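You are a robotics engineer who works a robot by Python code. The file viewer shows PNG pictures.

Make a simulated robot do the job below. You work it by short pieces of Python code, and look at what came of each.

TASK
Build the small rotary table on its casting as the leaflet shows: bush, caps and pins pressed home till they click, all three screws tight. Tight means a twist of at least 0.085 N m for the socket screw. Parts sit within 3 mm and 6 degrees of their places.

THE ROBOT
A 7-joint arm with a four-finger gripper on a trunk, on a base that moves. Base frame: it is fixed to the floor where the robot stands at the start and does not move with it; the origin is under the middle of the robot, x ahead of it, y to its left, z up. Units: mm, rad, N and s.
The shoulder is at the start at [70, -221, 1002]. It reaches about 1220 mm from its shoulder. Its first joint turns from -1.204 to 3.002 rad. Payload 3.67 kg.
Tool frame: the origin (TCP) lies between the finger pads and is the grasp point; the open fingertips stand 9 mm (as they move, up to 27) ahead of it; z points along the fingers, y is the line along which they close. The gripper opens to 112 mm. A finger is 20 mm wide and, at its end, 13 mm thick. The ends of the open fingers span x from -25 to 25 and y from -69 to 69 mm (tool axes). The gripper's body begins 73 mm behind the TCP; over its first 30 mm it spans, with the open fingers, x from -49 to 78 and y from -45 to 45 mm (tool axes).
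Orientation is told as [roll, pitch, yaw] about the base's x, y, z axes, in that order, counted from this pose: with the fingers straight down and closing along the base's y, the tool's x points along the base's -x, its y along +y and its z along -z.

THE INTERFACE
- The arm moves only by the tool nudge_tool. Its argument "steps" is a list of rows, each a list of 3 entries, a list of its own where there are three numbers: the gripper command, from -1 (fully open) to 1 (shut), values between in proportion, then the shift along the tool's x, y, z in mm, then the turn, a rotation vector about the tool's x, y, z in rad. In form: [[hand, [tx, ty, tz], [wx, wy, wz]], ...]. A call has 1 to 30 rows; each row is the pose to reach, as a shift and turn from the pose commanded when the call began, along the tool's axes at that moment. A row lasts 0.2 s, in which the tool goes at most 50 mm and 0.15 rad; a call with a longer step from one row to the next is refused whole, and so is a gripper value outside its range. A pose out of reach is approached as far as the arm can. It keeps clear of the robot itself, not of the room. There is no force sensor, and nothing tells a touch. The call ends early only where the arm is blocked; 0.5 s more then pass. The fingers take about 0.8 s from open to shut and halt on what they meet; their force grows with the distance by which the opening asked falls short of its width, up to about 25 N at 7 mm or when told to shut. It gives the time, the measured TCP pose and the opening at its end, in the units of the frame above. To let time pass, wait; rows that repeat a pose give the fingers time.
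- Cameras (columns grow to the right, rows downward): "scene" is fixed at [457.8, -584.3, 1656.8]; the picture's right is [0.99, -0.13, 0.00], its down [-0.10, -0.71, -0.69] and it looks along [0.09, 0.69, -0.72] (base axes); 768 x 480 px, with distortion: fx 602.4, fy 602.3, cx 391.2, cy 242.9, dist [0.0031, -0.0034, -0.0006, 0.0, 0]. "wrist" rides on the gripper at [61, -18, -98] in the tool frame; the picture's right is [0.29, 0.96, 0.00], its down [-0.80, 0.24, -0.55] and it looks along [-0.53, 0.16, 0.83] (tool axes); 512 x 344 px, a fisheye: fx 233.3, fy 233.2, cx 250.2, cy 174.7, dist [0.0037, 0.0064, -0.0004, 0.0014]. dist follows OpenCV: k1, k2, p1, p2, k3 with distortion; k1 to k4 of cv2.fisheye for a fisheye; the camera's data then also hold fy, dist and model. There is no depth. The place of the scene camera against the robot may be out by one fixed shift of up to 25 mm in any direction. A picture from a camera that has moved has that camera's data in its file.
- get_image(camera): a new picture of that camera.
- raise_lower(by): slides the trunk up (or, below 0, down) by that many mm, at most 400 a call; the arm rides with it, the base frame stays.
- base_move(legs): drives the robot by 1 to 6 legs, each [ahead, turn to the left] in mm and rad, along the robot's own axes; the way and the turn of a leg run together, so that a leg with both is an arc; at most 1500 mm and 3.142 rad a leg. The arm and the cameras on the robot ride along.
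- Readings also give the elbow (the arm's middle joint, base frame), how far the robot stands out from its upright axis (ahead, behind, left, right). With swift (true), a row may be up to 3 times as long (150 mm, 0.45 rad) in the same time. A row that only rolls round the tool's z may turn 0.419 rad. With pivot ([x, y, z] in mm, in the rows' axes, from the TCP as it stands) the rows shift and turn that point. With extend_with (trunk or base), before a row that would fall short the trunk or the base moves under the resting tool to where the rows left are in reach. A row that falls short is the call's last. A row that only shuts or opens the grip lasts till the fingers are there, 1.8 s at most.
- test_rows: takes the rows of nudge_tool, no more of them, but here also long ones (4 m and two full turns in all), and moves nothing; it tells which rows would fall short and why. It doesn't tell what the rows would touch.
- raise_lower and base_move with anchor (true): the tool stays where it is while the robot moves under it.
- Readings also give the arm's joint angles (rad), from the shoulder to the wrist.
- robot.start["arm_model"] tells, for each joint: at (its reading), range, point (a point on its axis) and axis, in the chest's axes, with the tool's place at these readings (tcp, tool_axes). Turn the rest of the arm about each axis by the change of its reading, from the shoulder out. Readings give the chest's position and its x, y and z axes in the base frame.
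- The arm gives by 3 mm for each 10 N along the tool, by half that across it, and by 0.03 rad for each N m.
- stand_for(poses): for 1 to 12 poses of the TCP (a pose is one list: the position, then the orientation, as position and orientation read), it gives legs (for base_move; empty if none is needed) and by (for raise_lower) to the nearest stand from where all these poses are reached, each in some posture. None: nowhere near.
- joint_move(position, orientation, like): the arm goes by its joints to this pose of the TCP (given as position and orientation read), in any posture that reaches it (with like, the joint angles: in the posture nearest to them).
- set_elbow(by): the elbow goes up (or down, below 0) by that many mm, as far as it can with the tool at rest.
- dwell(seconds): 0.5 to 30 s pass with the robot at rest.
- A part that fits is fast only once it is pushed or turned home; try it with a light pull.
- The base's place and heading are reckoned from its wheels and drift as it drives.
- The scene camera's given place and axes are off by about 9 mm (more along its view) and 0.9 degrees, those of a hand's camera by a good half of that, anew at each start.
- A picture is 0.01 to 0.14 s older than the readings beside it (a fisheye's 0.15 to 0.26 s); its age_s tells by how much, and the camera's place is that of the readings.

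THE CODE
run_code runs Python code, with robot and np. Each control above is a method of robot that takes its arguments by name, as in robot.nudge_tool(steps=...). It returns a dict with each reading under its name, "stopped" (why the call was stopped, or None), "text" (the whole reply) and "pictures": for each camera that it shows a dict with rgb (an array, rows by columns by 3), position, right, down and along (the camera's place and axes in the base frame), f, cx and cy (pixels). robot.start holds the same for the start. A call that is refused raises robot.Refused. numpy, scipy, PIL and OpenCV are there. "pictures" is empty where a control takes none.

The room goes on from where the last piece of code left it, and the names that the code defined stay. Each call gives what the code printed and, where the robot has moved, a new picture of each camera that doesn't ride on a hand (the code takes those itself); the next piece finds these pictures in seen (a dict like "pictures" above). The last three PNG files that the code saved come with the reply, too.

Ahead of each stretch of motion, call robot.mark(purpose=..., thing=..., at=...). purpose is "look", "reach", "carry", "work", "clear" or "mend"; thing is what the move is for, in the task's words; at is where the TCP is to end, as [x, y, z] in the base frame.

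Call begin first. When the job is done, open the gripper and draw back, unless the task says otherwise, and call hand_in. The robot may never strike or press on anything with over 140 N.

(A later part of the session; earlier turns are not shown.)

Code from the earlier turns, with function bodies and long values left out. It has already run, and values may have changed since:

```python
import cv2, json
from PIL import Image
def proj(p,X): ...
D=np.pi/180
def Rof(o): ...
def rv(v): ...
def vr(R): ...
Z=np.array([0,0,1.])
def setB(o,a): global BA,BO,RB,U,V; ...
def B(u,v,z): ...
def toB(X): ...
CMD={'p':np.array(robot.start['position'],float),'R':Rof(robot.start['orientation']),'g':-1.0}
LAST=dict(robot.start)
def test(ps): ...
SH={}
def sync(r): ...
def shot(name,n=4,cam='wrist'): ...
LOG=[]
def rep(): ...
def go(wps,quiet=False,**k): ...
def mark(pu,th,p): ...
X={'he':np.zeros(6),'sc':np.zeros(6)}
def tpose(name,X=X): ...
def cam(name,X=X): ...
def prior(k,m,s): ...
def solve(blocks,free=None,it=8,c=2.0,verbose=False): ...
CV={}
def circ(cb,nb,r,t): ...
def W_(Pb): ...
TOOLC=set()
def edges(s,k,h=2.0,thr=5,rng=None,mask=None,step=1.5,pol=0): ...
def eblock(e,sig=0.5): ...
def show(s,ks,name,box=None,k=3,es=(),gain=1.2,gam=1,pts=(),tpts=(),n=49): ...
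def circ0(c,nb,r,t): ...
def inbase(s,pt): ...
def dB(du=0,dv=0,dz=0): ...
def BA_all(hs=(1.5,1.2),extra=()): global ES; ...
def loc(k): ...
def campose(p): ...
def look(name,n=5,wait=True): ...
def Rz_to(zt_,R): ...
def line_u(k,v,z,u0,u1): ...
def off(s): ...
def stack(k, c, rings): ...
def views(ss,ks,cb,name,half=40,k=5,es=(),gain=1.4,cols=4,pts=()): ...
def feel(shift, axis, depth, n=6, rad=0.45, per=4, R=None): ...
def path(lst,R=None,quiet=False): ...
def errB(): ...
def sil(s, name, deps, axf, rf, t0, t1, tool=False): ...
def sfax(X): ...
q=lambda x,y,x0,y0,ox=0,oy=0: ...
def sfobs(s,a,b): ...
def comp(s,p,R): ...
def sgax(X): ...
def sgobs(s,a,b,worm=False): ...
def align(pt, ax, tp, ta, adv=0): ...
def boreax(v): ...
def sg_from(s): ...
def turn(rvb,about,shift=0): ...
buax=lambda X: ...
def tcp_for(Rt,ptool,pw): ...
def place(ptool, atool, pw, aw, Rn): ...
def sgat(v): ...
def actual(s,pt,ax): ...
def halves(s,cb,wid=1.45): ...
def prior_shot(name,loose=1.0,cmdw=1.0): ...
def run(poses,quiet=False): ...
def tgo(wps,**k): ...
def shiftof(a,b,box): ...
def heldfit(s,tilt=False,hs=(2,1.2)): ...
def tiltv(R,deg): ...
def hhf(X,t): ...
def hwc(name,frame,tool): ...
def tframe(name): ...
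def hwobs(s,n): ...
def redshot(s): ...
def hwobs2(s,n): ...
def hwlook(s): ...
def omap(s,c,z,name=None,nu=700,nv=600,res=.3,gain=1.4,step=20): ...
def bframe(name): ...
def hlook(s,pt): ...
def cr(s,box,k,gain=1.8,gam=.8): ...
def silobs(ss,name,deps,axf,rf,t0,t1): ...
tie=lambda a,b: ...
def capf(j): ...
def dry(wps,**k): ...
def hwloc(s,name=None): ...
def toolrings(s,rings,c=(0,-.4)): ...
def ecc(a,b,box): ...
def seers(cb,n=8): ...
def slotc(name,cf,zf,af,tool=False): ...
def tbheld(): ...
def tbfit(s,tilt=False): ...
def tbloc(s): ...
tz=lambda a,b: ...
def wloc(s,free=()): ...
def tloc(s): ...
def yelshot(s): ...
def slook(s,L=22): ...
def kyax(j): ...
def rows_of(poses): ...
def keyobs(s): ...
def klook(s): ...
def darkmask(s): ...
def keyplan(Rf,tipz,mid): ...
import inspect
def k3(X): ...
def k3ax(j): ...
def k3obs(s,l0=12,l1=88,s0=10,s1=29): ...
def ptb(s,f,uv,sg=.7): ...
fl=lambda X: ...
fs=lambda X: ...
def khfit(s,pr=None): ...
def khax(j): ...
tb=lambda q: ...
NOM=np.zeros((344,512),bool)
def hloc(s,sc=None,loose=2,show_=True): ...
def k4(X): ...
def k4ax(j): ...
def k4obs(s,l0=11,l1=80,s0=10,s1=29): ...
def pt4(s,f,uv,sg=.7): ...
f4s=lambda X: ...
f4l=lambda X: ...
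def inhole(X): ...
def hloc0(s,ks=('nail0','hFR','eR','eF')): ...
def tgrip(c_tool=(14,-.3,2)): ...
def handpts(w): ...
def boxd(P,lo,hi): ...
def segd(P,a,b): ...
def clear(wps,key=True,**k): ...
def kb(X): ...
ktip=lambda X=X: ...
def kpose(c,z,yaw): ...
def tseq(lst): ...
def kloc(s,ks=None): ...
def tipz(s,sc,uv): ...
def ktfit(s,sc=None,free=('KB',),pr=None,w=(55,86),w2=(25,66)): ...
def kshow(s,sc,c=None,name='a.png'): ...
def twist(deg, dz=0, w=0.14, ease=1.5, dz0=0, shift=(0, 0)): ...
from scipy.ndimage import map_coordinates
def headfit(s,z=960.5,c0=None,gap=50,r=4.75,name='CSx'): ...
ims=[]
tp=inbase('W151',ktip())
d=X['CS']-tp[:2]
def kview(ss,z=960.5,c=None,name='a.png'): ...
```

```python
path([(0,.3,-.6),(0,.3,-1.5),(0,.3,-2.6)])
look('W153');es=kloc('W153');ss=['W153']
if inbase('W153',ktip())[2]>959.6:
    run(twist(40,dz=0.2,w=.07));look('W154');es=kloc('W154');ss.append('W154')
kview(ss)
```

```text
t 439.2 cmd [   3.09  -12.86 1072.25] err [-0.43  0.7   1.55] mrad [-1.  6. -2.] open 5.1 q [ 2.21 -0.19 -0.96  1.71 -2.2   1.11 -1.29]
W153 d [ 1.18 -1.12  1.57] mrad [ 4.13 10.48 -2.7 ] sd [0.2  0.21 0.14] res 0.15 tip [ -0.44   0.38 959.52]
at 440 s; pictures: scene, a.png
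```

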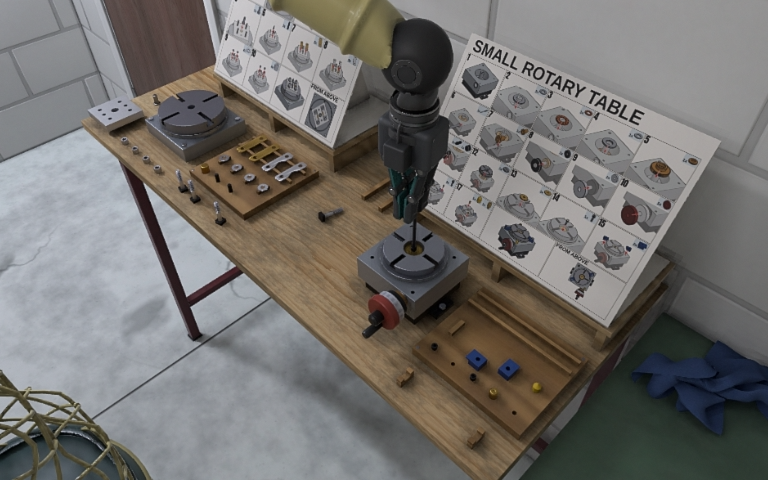

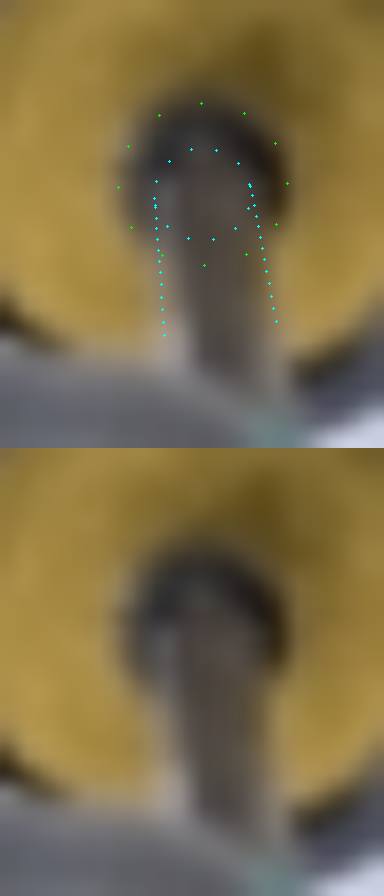

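```python
run(twist(40,dz=.8,dz0=.6,w=.08,shift=(-.2,.4)));look('W154');shot('S154',10,'scene');es=kloc('W154');kview(['W153','W154'])
```

```text
t 442.1 cmd [  -6.86  -11.49 1070.85] err [-1.26  2.43  1.85] mrad [-5.  1. -3.] open 5.1 q [ 2.12 -0.26 -1.06  1.72 -2.09  1.19 -0.64]
W154 d [ 0.25 -0.48  1.65] mrad [0.29 3.55 0.31] sd [0.21 0.2  0.14] res 0.22 tip [ -0.82   0.97 958.07]
at 443 s; pictures: scene, a.png
```

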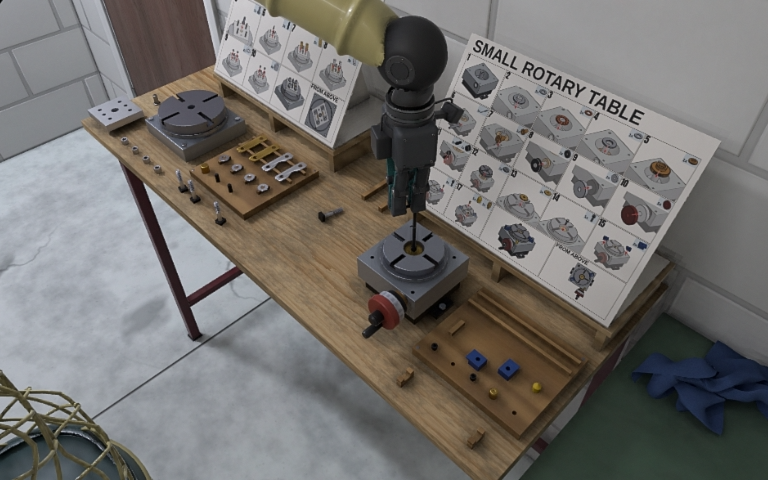

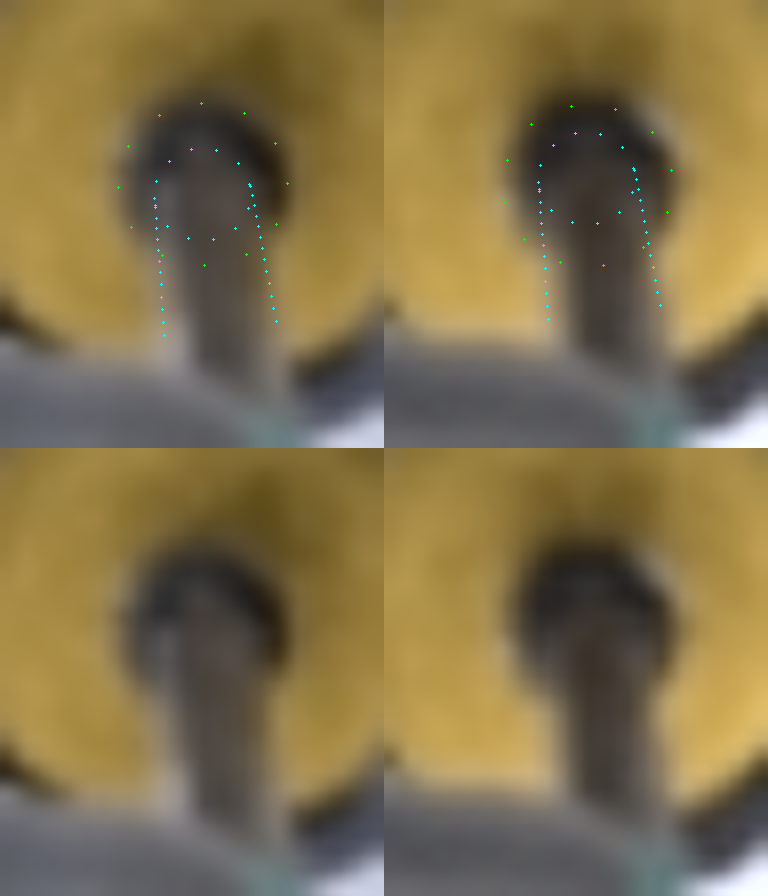

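```python
def ttw(ps):
    t=test([p[:2] for p in ps[:30]])
    if 'every row is in reach' not in t: raise RuntimeError(t)
    return run(ps)
ttw(twist(100,dz=1.5,dz0=.7,w=.13));look('W155');shot('S155',10,'scene');es=kloc('W155');kshow('W155','S155');
```

```text
t 445.8 cmd [ -12.29    9.77 1068.65] err [-0.93  1.78  1.95] mrad [-1. -7.  4.] open 5.1 q [ 1.95 -0.33 -1.26  1.67 -1.92  1.36  1.06]
W155 d [-0.38 -0.84  2.32] mrad [ 5.64 -0.37  4.32] sd [0.19 0.22 0.15] res 0.21 tip [ -0.96   1.27 956.52]
at 446 s; pictures: scene, a.png
```

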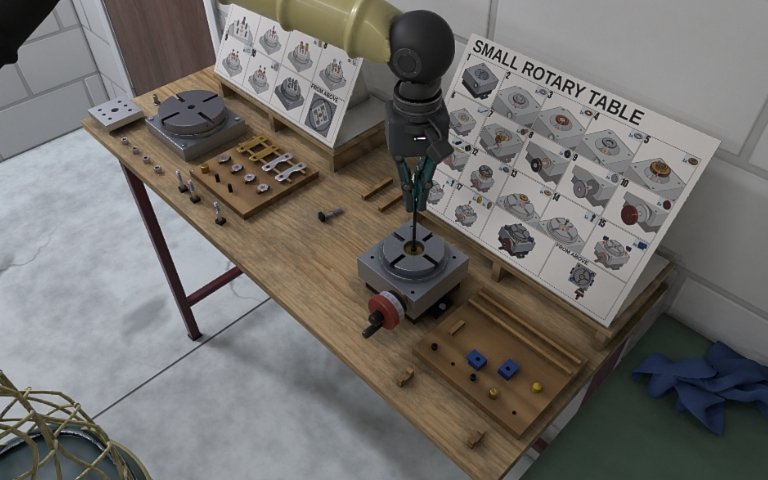

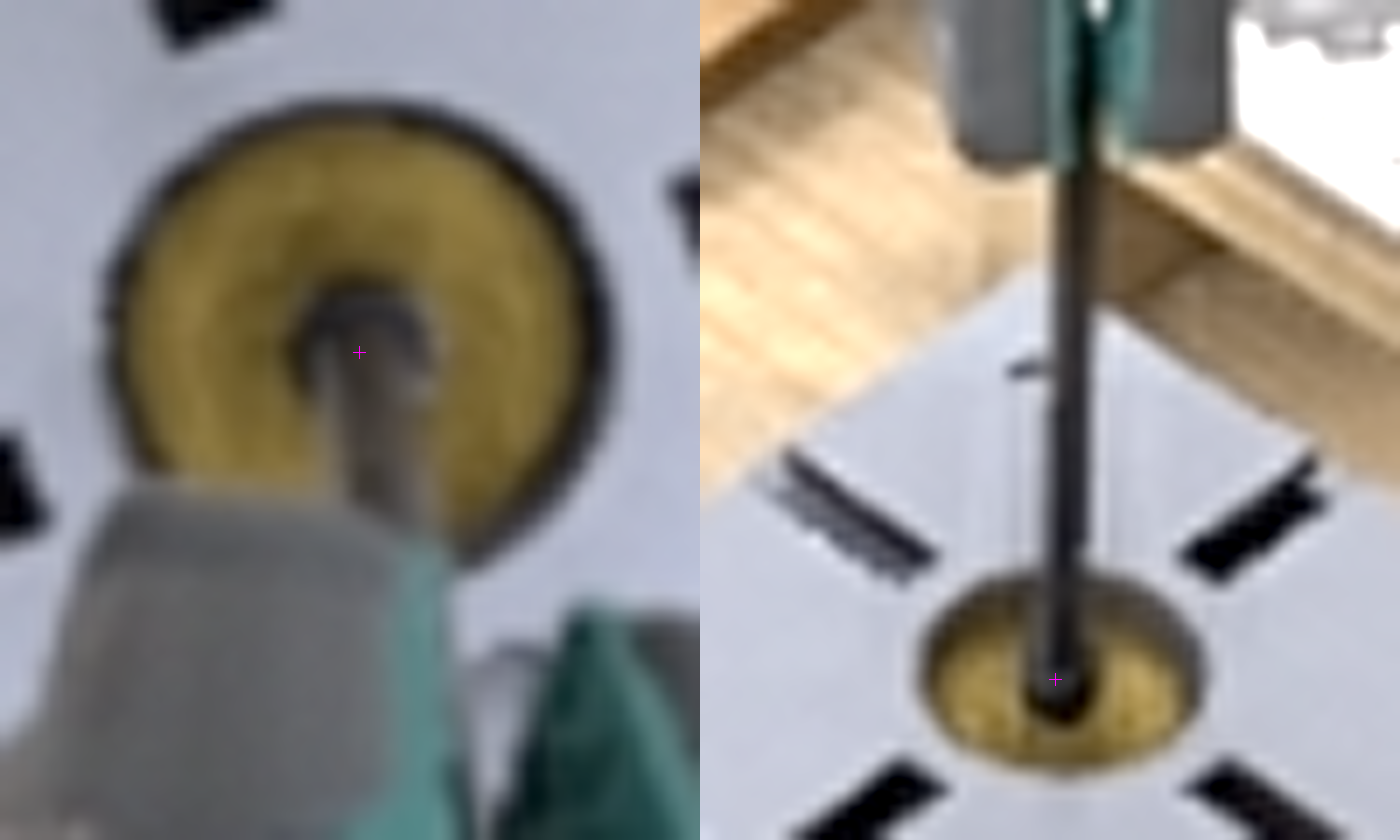

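```python
ttw(twist(50,dz=.7,w=.13));look('W156');es=kloc('W156')
if LAST['opening']<5.4:
    ttw(twist(50,dz=.7,w=.13));look('W157');shot('S157',10,'scene');es=kloc('W157');kshow('W157','S157');
```

```text
t 448.6 cmd [  -1.74   15.69 1067.95] err [-0.43  0.41  1.85] mrad [-0.  2. -4.] open 5.1 q [ 1.89 -0.31 -1.34  1.64 -1.87  1.43  1.92]
W156 d [-0.26 -0.13  2.91] mrad [ 5.21  4.59 -2.35] sd [0.21 0.22 0.15] res 0.16 tip [ -1.47   1.88 956.38]
t 451.1 cmd [   9.59   11.42 1067.25] err [-1.32  2.12  2.75] mrad [0. 1. 5.] open 5.1 q [ 1.83 -0.31 -1.41  1.64 -1.81  1.48  2.75]
W157 d [0.57 0.83 2.98] mrad [6.58 7.45 1.94] sd [0.22 0.2  0.14] res 0.13 tip [ -0.92   2.98 955.85]
at 452 s; pictures: scene, a.png
```

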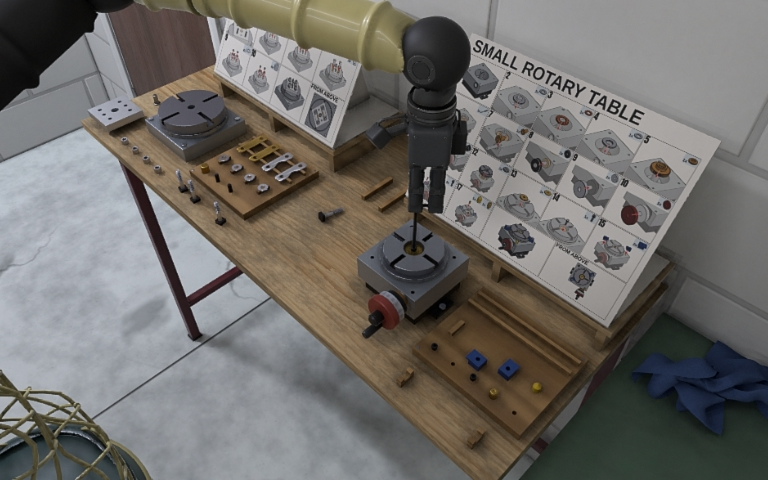

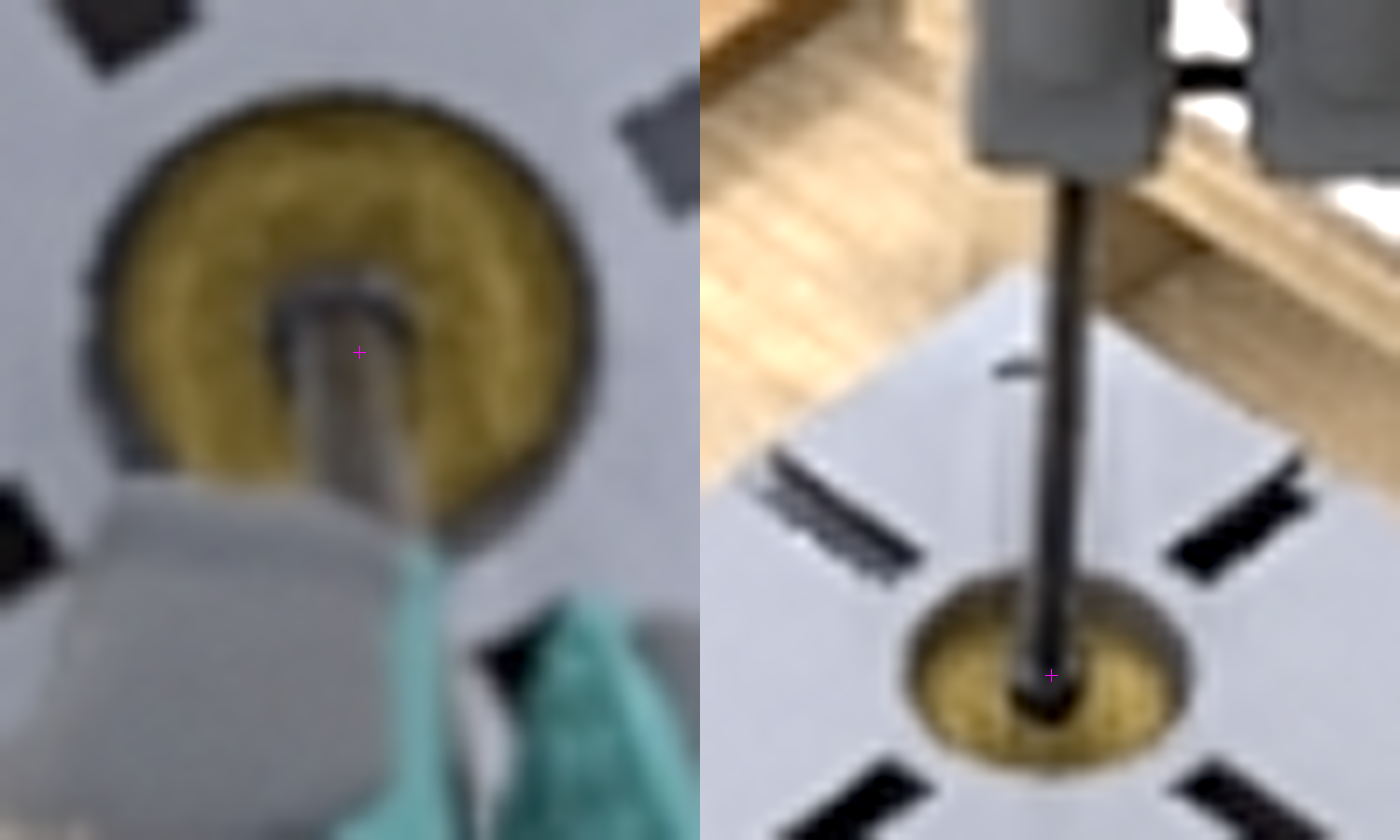

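```python
def sarm(s,sc):
    # height of the short arm in the hand, from the gap between the finger pairs in the scene picture
    t,R=tpose(s);zs=np.linspace(-8,32,161);P=np.array([[t+R@np.array([x,-.3,z]) for z in zs] for x in (-1.5,0,1.5)]);g=SH[sc]['rgb'].astype(float).mean(2)
    v=np.mean([map_coordinates(g,proj(cam(sc),p).T[::-1],order=3) for p in P],0);return zs,v
zs,v=sarm('W157','S157');print(np.c_[zs,v][::8].T.round(0))
mark('mend','hex key',dB(0,-1.5,-17))
go([(dB(.1,-1.5,-1),None,None,1.5),(dB(.1,-1.5,-7),None,None,2)])
look('W158');shot('S158',10,'scene');es=kloc('W158');zs,v=sarm('W158','S158');print(np.c_[zs,v][::8].T.round(0))
Image.fromarray(np.hstack([cr(s,(385,180,455,260),10,2,.8) for s in ('S157','S158')])).save('a.png')
```

```text
[[ -8.  -6.  -4.  -2.   0.   2.   4.   6.   8.  10.  12.  14.  16.  18.  20.  22.  24.  26.  28.  30.  32.]
 [102.  85.  91.  86.  80.  79.  85.  85.  86. 126. 162. 173. 160.  71.   4.   6.  94. 131.  83.  72.  80.]]
t 452.8 cmd [   9.69    9.92 1060.25] err [-1.21  1.29  9.65] mrad [ 7. -2.  3.] open 5.1 q [ 1.83 -0.31 -1.41  1.65 -1.81  1.48  2.75]
W158 d [1.02 0.82 9.96] mrad [11.69  4.86  1.36] sd [0.22 0.2  0.14] res 0.12 tip [ -0.08   2.06 955.75]
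[[ -8.  -6.  -4.  -2.   0.   2.   4.   6.   8.  10.  12.  14.  16.  18.  20.  22.  24.  26.  28.  30.  32.]
 [ 86.  90.  89.  80.  78.  80.  84.  82. 119. 170. 178. 176. 156.  83.  10.   0.  33.  89.  77.  83.  89.]]
at 453 s; pictures: scene, a.png
```

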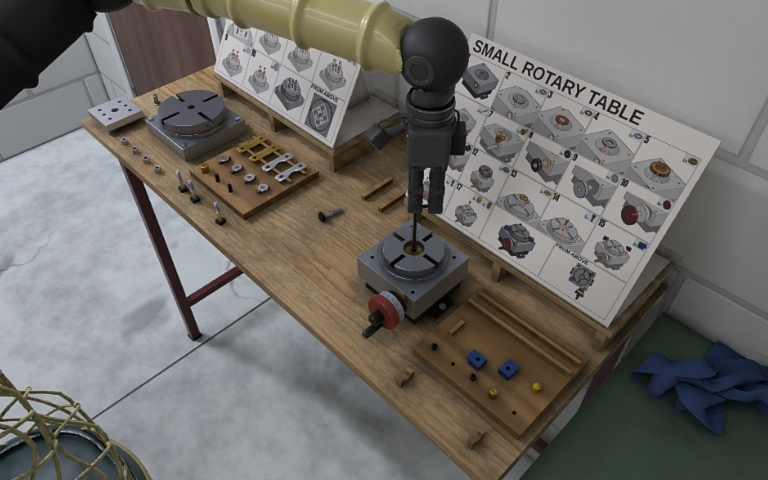

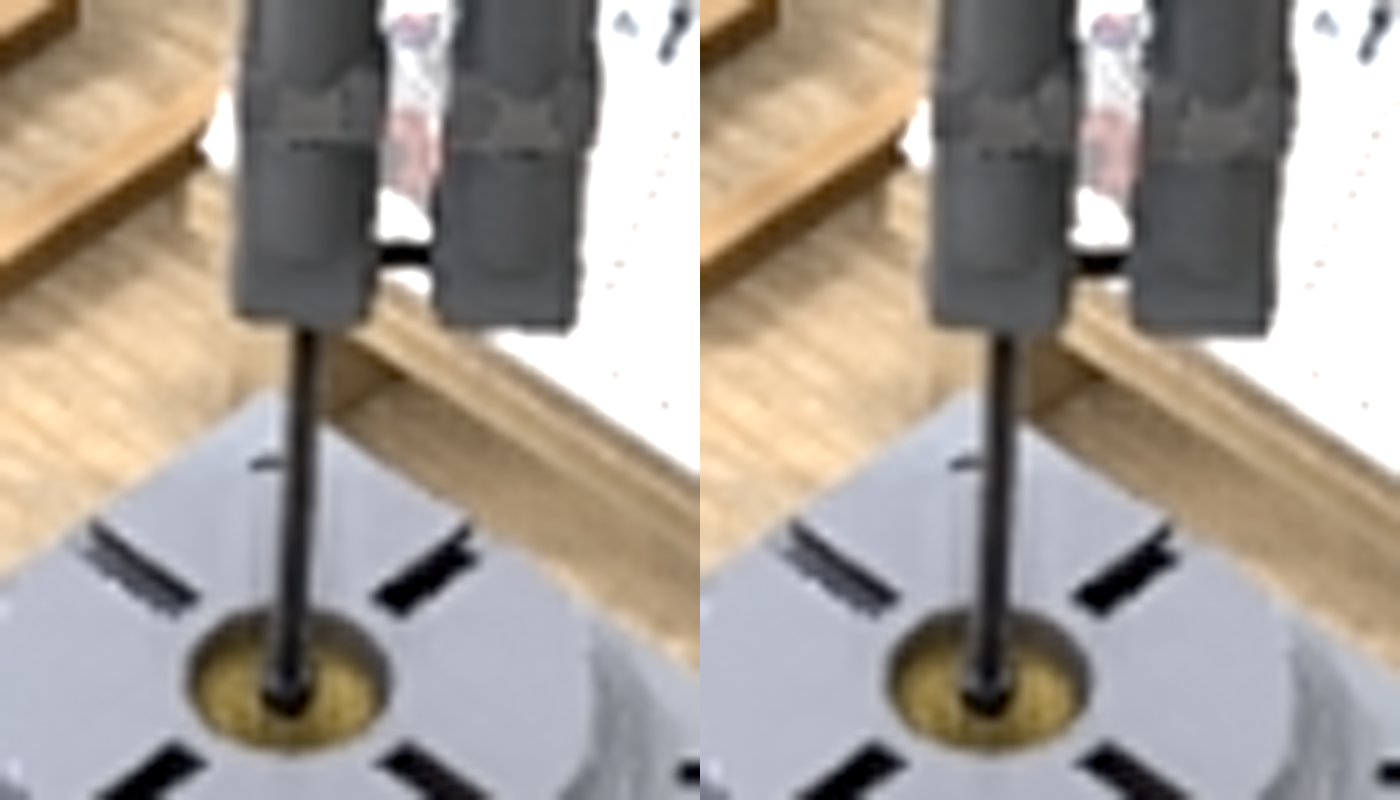

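```python
go([(dB(-.5,-.8,-6),None,None,2)])
look('W159');shot('S159',10,'scene');es=kloc('W159');zs,v=sarm('W159','S159');print(np.c_[zs,v][::8].T.round(0))
Image.fromarray(np.hstack([cr(s,(385,180,455,260),10,2,.8) for s in ('S158','S159')])).save('a.png')
```

```text
t 454.5 cmd [   9.19    9.12 1054.25] err [-0.72  1.59 14.35] mrad [ 7. -3.  3.] open 5.1 q [ 1.83 -0.31 -1.41  1.65 -1.8   1.47  2.75]
W159 d [ 0.74  0.53 14.82] mrad [13.78  2.14  0.74] sd [0.22 0.2  0.15] res 0.13 tip [ -0.56   1.22 954.56]
[[ -8.  -6.  -4.  -2.   0.   2.   4.   6.   8.  10.  12.  14.  16.  18.  20.  22.  24.  26.  28.  30.  32.]
 [ 89.  92.  78.  75.  75.  80.  81. 129. 174. 174. 157. 165. 114.  27.   0.  12.  69.  77.  82.  89.  81.]]
at 455 s; pictures: scene, a.png
```

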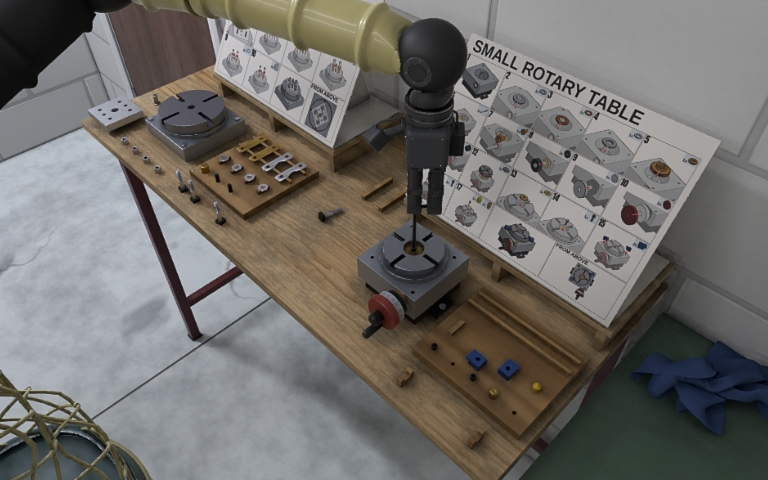

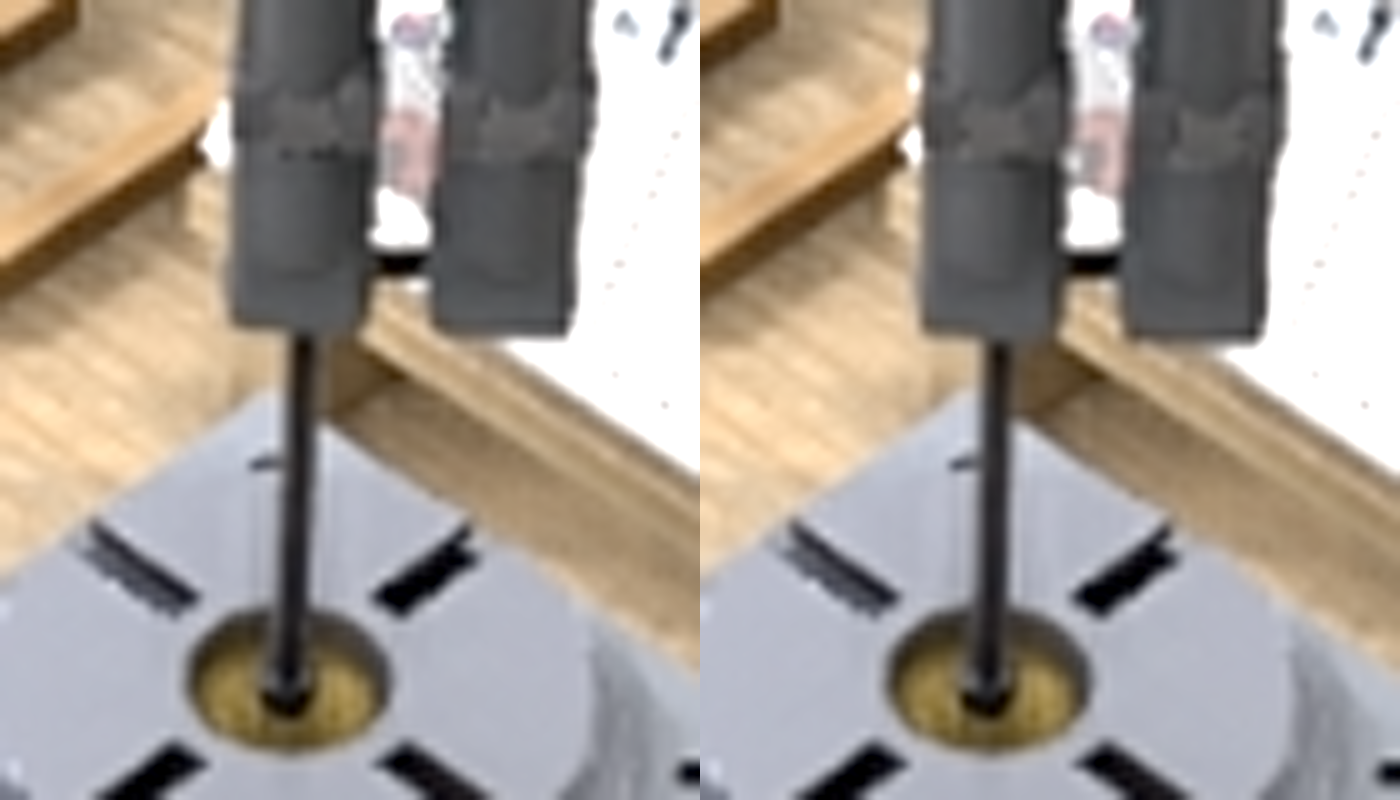

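```python
go([(dB(0,0,-12),None,None,2.5)])
look('W160');shot('S160',10,'scene');es=kloc('W160');zs,v=sarm('W160','S160');print(np.c_[zs,v][::8].T.round(0))
dzl=X['TW160'][2]-1.8;print(dzl)
go([(dB(0,0,dzl),None,None,4)])
look('W161');shot('S161',10,'scene');es=kloc('W161');zs,v=sarm('W161','S161');print(np.c_[zs,v][::8].T.round(0))
t,R=tpose('W161');print('socket floor in tool',(B(-.8,1.1,955.8)-t)@R)
Image.fromarray(np.hstack([cr(s,(385,180,455,260),10,2,.8) for s in ('S159','S161')])).save('b.png')
kshow('W161','S161',c=np.array([-.8,1.1,955.8]));
```

```text
t 456.6 cmd [   9.19    9.12 1042.25] err [-0.7   0.31  8.75] mrad [2. 3. 1.] open 5.1 q [ 1.81 -0.31 -1.4   1.65 -1.79  1.46  2.75]
W160 d [ 0.03 -0.13  9.95] mrad [6.97 9.04 0.78] sd [0.18 0.16 0.12] res 0.14 tip [ -2.05  -0.23 937.83]
[[ -8.  -6.  -4.  -2.   0.   2.   4.   6.   8.  10.  12.  14.  16.  18.  20.  22.  24.  26.  28.  30.  32.]
 [170. 154. 167. 160.  73.   6.   1.  35.  77.  81.  88.  84.  82.  88.  76.  43.  24.  23.  25.  29.  41.]]
8.149096553368748
t 458.1 cmd [   9.19    9.12 1050.4 ] err [-0.81  0.66  0.6 ] mrad [1. 2. 1.] open 5.1 q [ 1.81 -0.31 -1.4   1.66 -1.8   1.46  2.75]
W161 d [-0.    0.11  1.81] mrad [5.14 9.24 1.52] sd [0.17 0.16 0.12] res 0.14 tip [ -2.1   -0.2  937.85]
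[[ -8.  -6.  -4.  -2.   0.   2.   4.   6.   8.  10.  12.  14.  16.  18.  20.  22.  24.  26.  28.  30.  32.]
 [173. 157. 164. 160.  76.   7.   1.  33.  78.  79.  88.  85.  82.  88.  79.  47.  24.  22.  24.  28.  40.]]
socket floor in tool [12.53 -0.31 96.45]
at 459 s; pictures: scene, b.png, a.png
```

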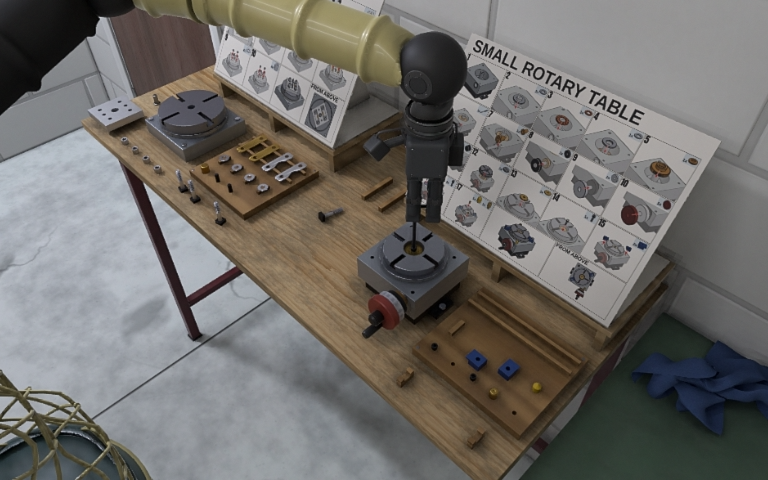

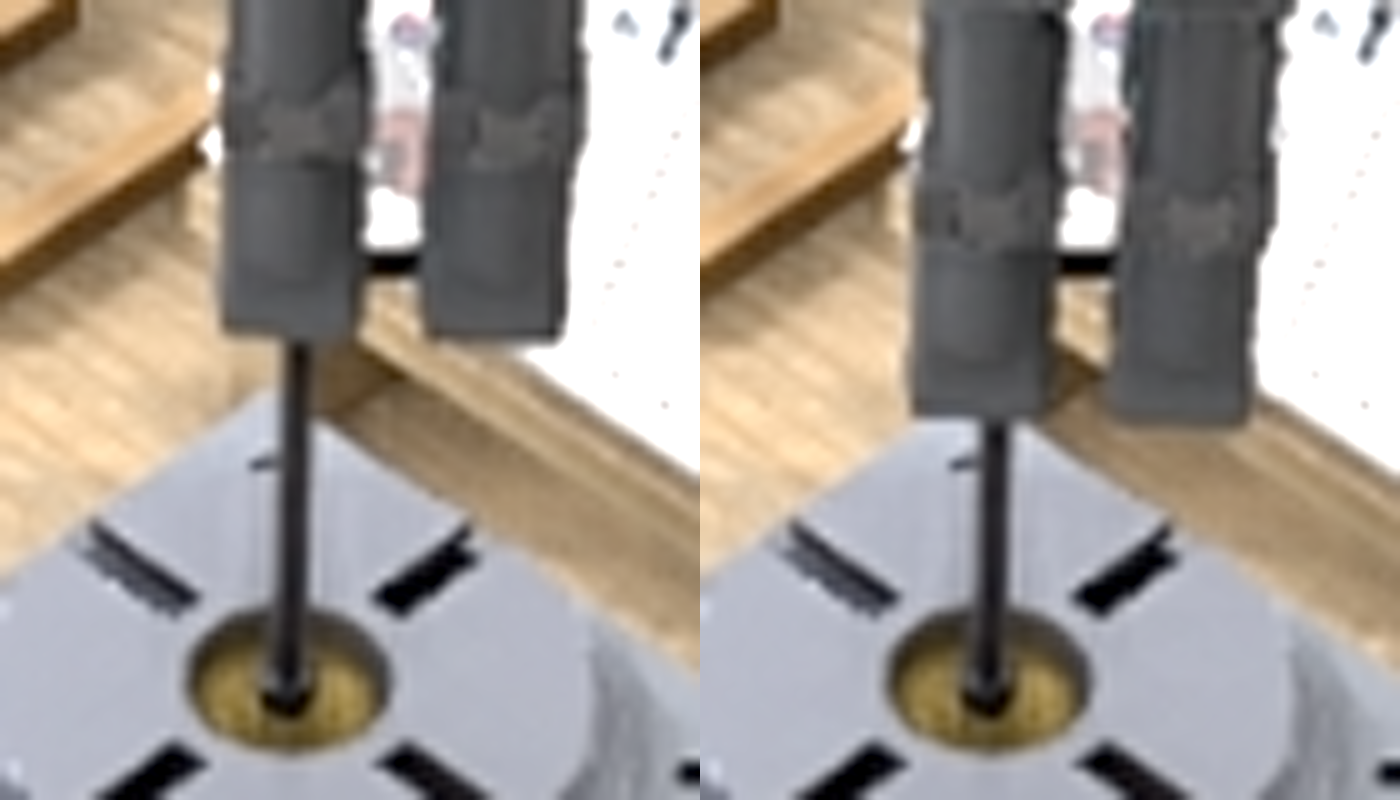

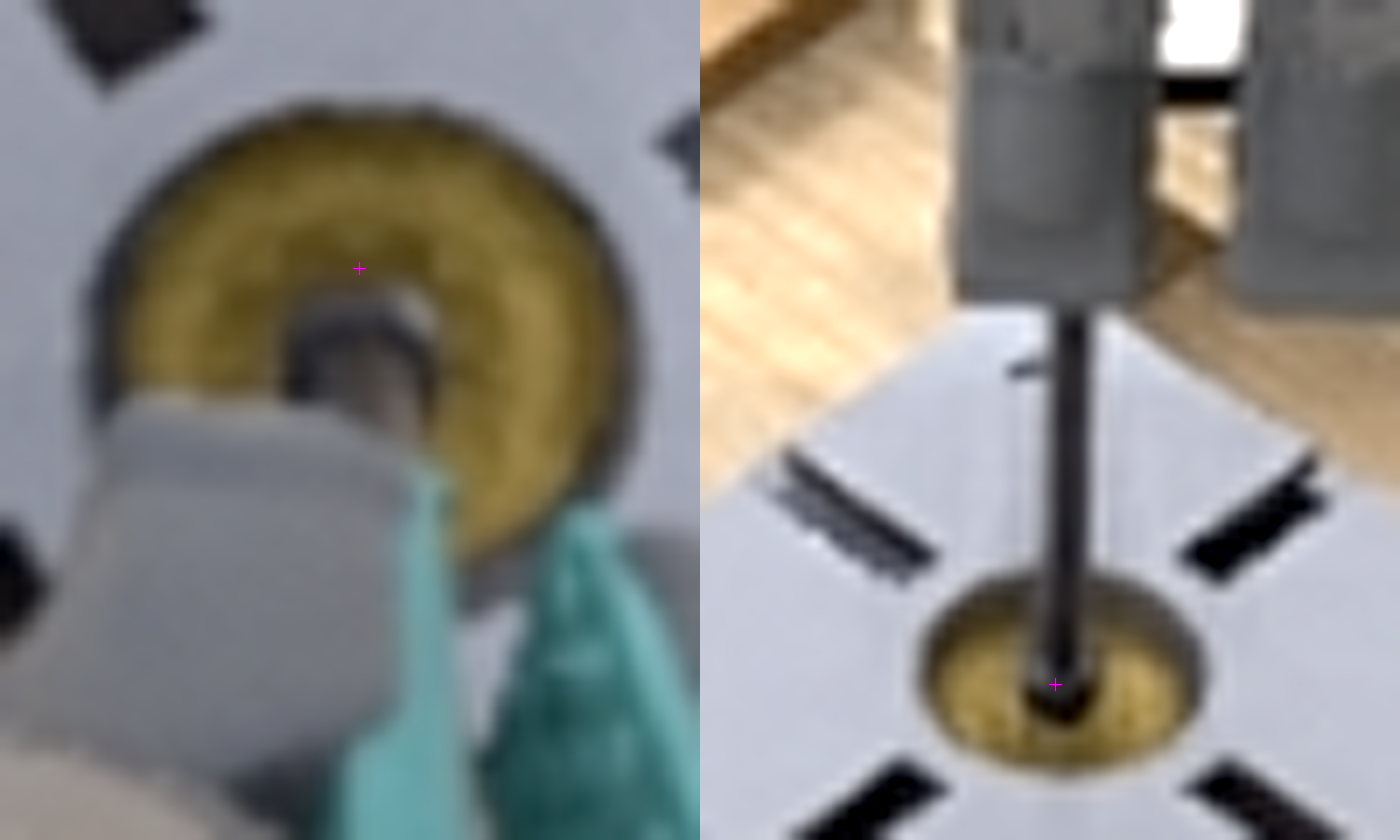

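```python
X['KB']=np.array([12.55,-.35,3.85,0,0,0.]);print(ktip(),inbase('W161',ktip()))
def yawof(R=None):
    x=-(CMD['R'] if R is None else R)[:,0]@RB;return np.degrees(np.arctan2(x[1],x[0]))-90
def spin(deg,w=.33,ease=2):
    # roll about the key's own axis (clockwise from above for deg>0)
    Tt=abs(deg)*D/w;e=min(ease,Tt);N=int(np.ceil(Tt+e));th=[]
    for k in range(1,N+1):
        t=k/N*(Tt+e);th.append(deg*D*(t*t/(2*e) if t<e else (Tt-(Tt+e-t)**2/(2*e) if t>Tt else t-e/2))/Tt)
    pv=ktip();c=CMD['p']+CMD['R']@pv;ps=[(c-CMD['R']@rv(Z*a)@pv,CMD['R']@rv(Z*a)) for a in th]
    t=test(ps)
    if 'every row is in reach' not in t: raise RuntimeError(t)
    r=robot.nudge_tool(steps=[[float(CMD['g']),[0.,0.,0.],[0.,0.,float(a)]] for a in th],pivot=[float(x) for x in pv]);LAST.update(r)
    CMD['p'],CMD['R']=ps[-1][0].copy(),ps[-1][1].copy()
    LOG.append((CMD['p'].copy(),CMD['R'].copy(),np.array(r['position']),Rof(r['orientation']),r['opening'],np.array(r['joint angles'])))
    if r['stopped'] or 'short' in r['text'] or np.linalg.norm(np.array(r['position'])-CMD['p'])>25: print('STOPPED',r['text']);sync(r);raise RuntimeError('stopped')
    rep()
y=yawof();print(y)
tc=toB(CMD['p']+CMD['R']@ktip());print(tc)
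mark('work','centre screw',kpose(X['CS'],962,260)[0])
go([kpose(tc[:2],tc[2]+8.2,y+5)+(None,3)])
try: spin(-303)
except robot.Refused as e: print('refused',e)
look('W162');shot('S162',10,'scene');es=kloc('W162');print(yawof());kview(['W162'],z=959.4)
```

```text
[12.55 -0.35 96.45] [ -0.79   1.06 955.8 ]
-48.00000000000004
[  0.09   0.46 953.95]
t 460.0 cmd [   8.4     9.88 1058.6 ] err [-0.94  2.13  2.  ] mrad [4. 3. 3.] open 5.1 q [ 1.83 -0.31 -1.4   1.65 -1.81  1.46  2.66]
refused row 2 steps farther than a row can; nothing moved
W162 d [0.56 0.58 0.65] mrad [7.01 7.77 0.96] sd [0.19 0.18 0.13] res 0.13 tip [ -0.09   1.71 962.8 ]
-43.00000000000004
at 461 s; pictures: scene, a.png
```

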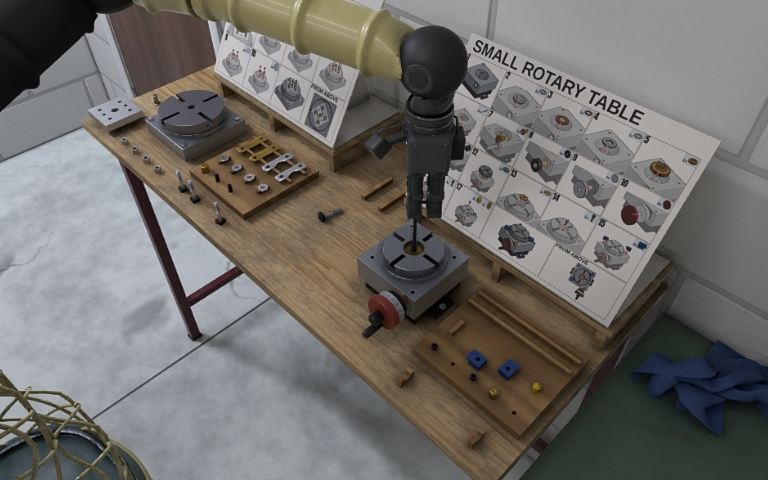

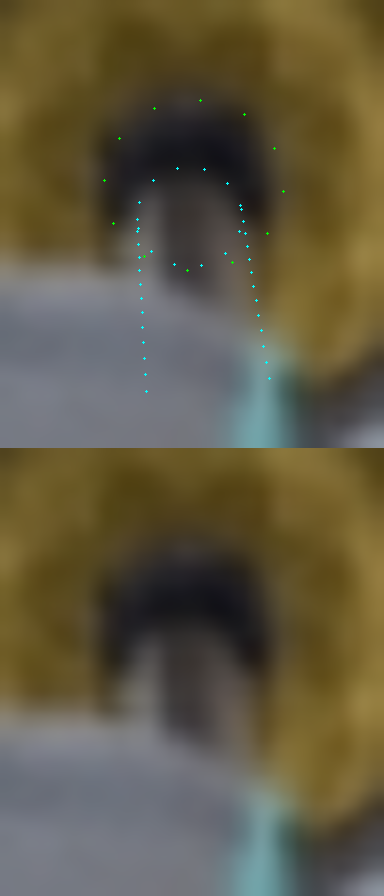

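```python
src=inspect.getsource(spin).replace("pivot=[float(x) for x in pv])","pivot=[float(x) for x in pv],swift=bool(w>.15))").replace('w=.33','w=.27');exec(src)
spin(-303)
look('W163');shot('S163',10,'scene');es=kloc('W163');print(yawof());kview(['W162','W163'],z=959.4)
```

```text
t 465.4 cmd [  12.51   -1.37 1058.6 ] err [-0.58  1.26  0.5 ] mrad [-2.  0.  0.] open 5.1 q [ 2.3  -0.07 -0.78  1.68 -2.4   0.97 -2.34]
W163 d [0.88 0.33 0.45] mrad [ 5.18  8.27 -3.2 ] sd [0.19 0.19 0.14] res 0.2 tip [  0.18   1.33 962.71]
-100.00000000000007
at 466 s; pictures: scene, a.png
```

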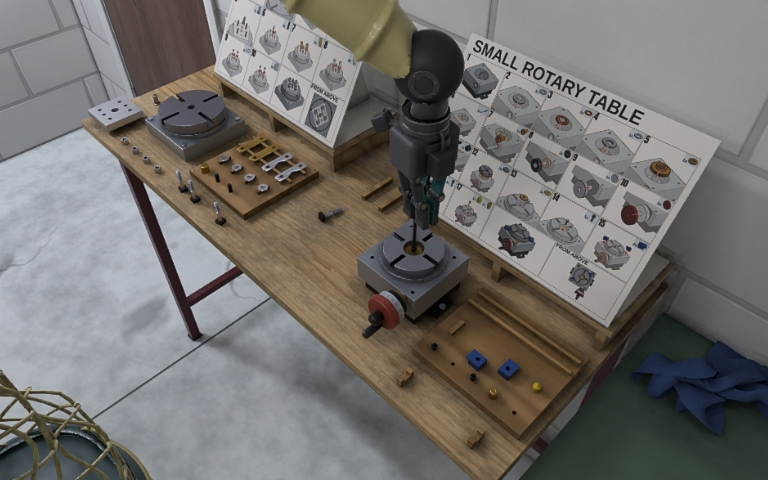

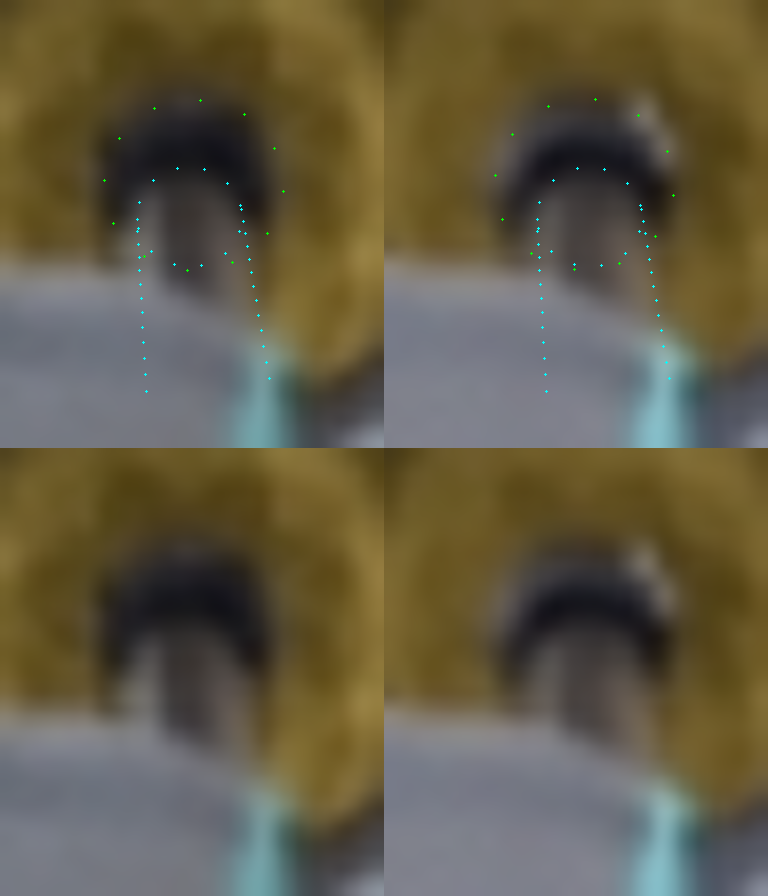

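```python
path([(-.7,-.15,-.7),(-1.2,-.25,-1.8),(-1.2,-.25,-3),(-1.2,-.25,-4.4),(-1.2,-.25,-6),(-1.2,-.25,-7.6)])
look('W164');es=kloc('W164');kview(['W163','W164'],z=959.4)
```

```text
t 467.2 cmd [  11.31   -1.62 1051.  ] err [-2.06  2.46  1.  ] mrad [ 1. -2. -1.] open 5.1 q [ 2.3  -0.07 -0.78  1.68 -2.4   0.96 -2.34]
W164 d [ 1.12 -0.05  1.25] mrad [ 8.64  7.58 -4.78] sd [0.18 0.17 0.14] res 0.2 tip [ -0.71   1.06 955.91]
at 468 s; pictures: scene, a.png
```

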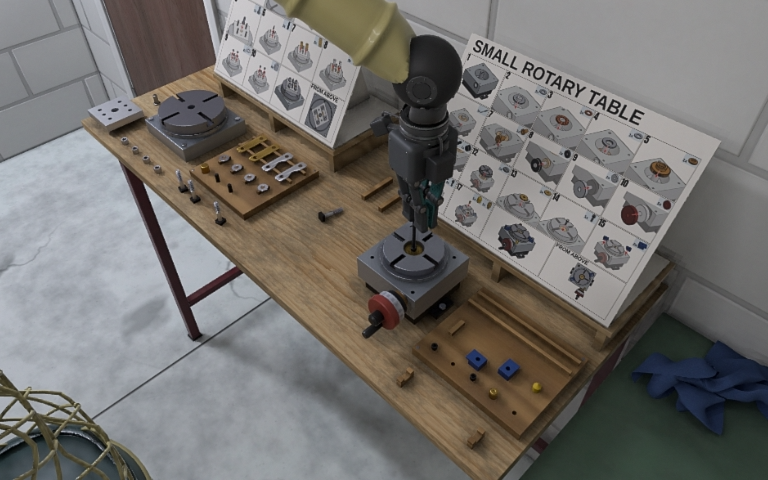

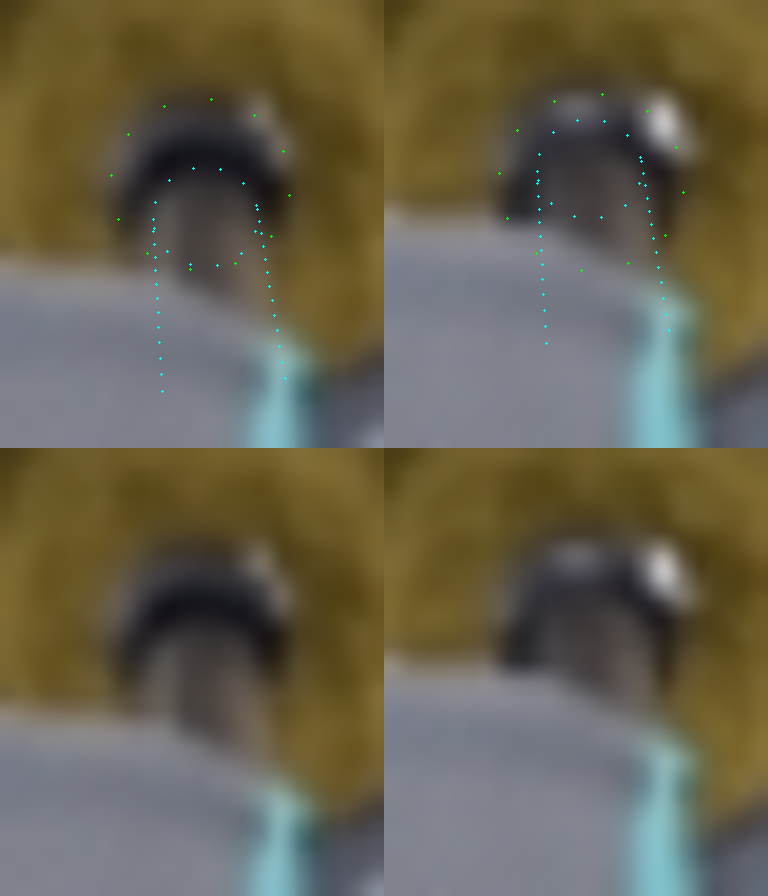

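```python
TW=[];NS=[165]
def nxt():
    NS[0]+=1;return f'W{NS[0]-1}'
def drive(steps,pitch=2.4,pre=2.2,c=None,loc=None):
    for st in steps:
        dz0=0
        if TW and TW[-1][0]==drive.run: dz0=np.clip(pre-TW[-1][3],-.5,.5)
        ps=twist(st,dz=pitch*st/360,dz0=dz0,w=.145,ease=1.0)
        t=test([p[:2] for p in ps])
        if 'every row is in reach' not in t: print('end of the wrist',t[:120]);return 'end'
        run(ps,quiet=True);s=nxt();look(s,wait=False)
        import io,contextlib
        with contextlib.redirect_stdout(io.StringIO()): (loc or kloc)(s)
        lag=(vr(Rof(LAST['orientation'])@CMD['R'].T)@Z)*1000;tp=inbase(s,ktip())
        TW.append((drive.run,yawof(),tp[2],X['T'+s][2],lag,X['T'+s][5],LAST['opening'],s))
        print(s,'yaw %.0f'%(yawof()%360),'tip',tp,'preload %.1f'%X['T'+s][2],'lag read %.0f cam %.1f'%(lag,X['T'+s][5]),'open',LAST['opening'],'q7',LAST['joint angles'][6])
        if LAST['opening']>5.3 or (lag+X['T'+s][5])/2>8: return 'load'
    return 'done'
drive.run=1
print(drive([60,60,30,30,30,30,30,30]))
```

```text
W165 yaw 200 tip [ -0.95   1.14 956.34] preload 2.0 lag read -4 cam 2.3 open 5.1 q7 -1.445
W166 yaw 140 tip [ -0.67   0.73 955.88] preload 2.2 lag read -5 cam 5.3 open 5.1 q7 -0.463
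W167 yaw 110 tip [ -0.89   0.21 956.15] preload 2.8 lag read -3 cam 1.3 open 5.1 q7 0.051
W168 yaw 80 tip [ -1.42   0.46 955.93] preload 2.4 lag read 1 cam 0.9 open 5.1 q7 0.562
W169 yaw 50 tip [ -1.59   0.77 955.46] preload 2.0 lag read -2 cam 13.2 open 5.1 q7 1.082
W170 yaw 20 tip [ -1.51   1.3  955.63] preload 2.6 lag read 2 cam 11.0 open 5.1 q7 1.597
W171 yaw 350 tip [ -1.29   1.59 955.17] preload 1.9 lag read 6 cam 18.5 open 5.1 q7 2.101
load
at 480 s; pictures: scene
```

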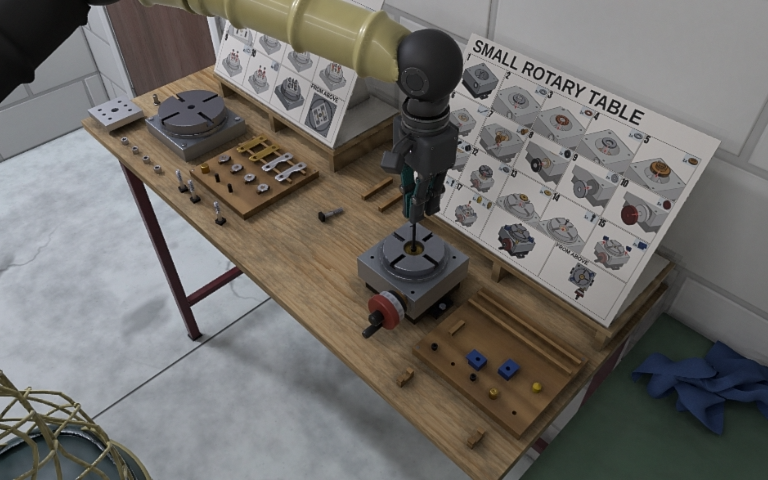

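```python
look('W172');rep();shot('S172',16,'scene');es=kloc('W172')
ims=[]
for sc in ('S139','S150','S155','S161','S163','S172'):
    ims.append(show(sc,[],None,box=(404,238,422,256),k=14,gain=2.6,gam=.9))
top=np.hstack(ims)
Image.fromarray(top).save('a.png')
for sc in ('S139','S150','S155','S157','S161','S163','S172'):
    g=SH[sc]['rgb'].astype(float);g=g/g[236:240,398:401].mean()*100;print(sc,np.round(g[243:255,412:414].mean((1,2))))
```

```text
t 480.1 cmd [   0.73   12.63 1049.78] err [-1.02  1.    2.42] mrad [ 1. -4.  6.] open 5.1 q [ 1.86 -0.32 -1.34  1.66 -1.83  1.41  2.1 ]
W172 d [-0.09  0.45  1.89] mrad [8.58 0.36 4.71] sd [0.17 0.17 0.14] res 0.16 tip [ -1.17   1.48 955.12]
S139 [ 64.  90.  76.  41.  63. 123.  33.   6.  25.  99. 105. 110.]
S150 [ 37.  31.  26.  23.  33.  27.  14.   9.  33.  98. 104. 106.]
S155 [ 57.  54.  53.  51.  45.  64.  43.  11.  43. 103.  98. 102.]
S157 [ 70.  58.  52.  43.  59.  74.  39.  11.  44. 108. 100. 102.]
S161 [ 60.  48.  45.  42.  61.  75.  42.  11.  46. 111. 102. 105.]
S163 [ 51.  51.  56.  47.  26.  63.  48.  10.  44. 108. 100. 101.]
S172 [ 51.  48.  50.  46.  38.  52.  46.  12.  16. 101.  95. 100.]
at 480 s; pictures: scene, a.png
```

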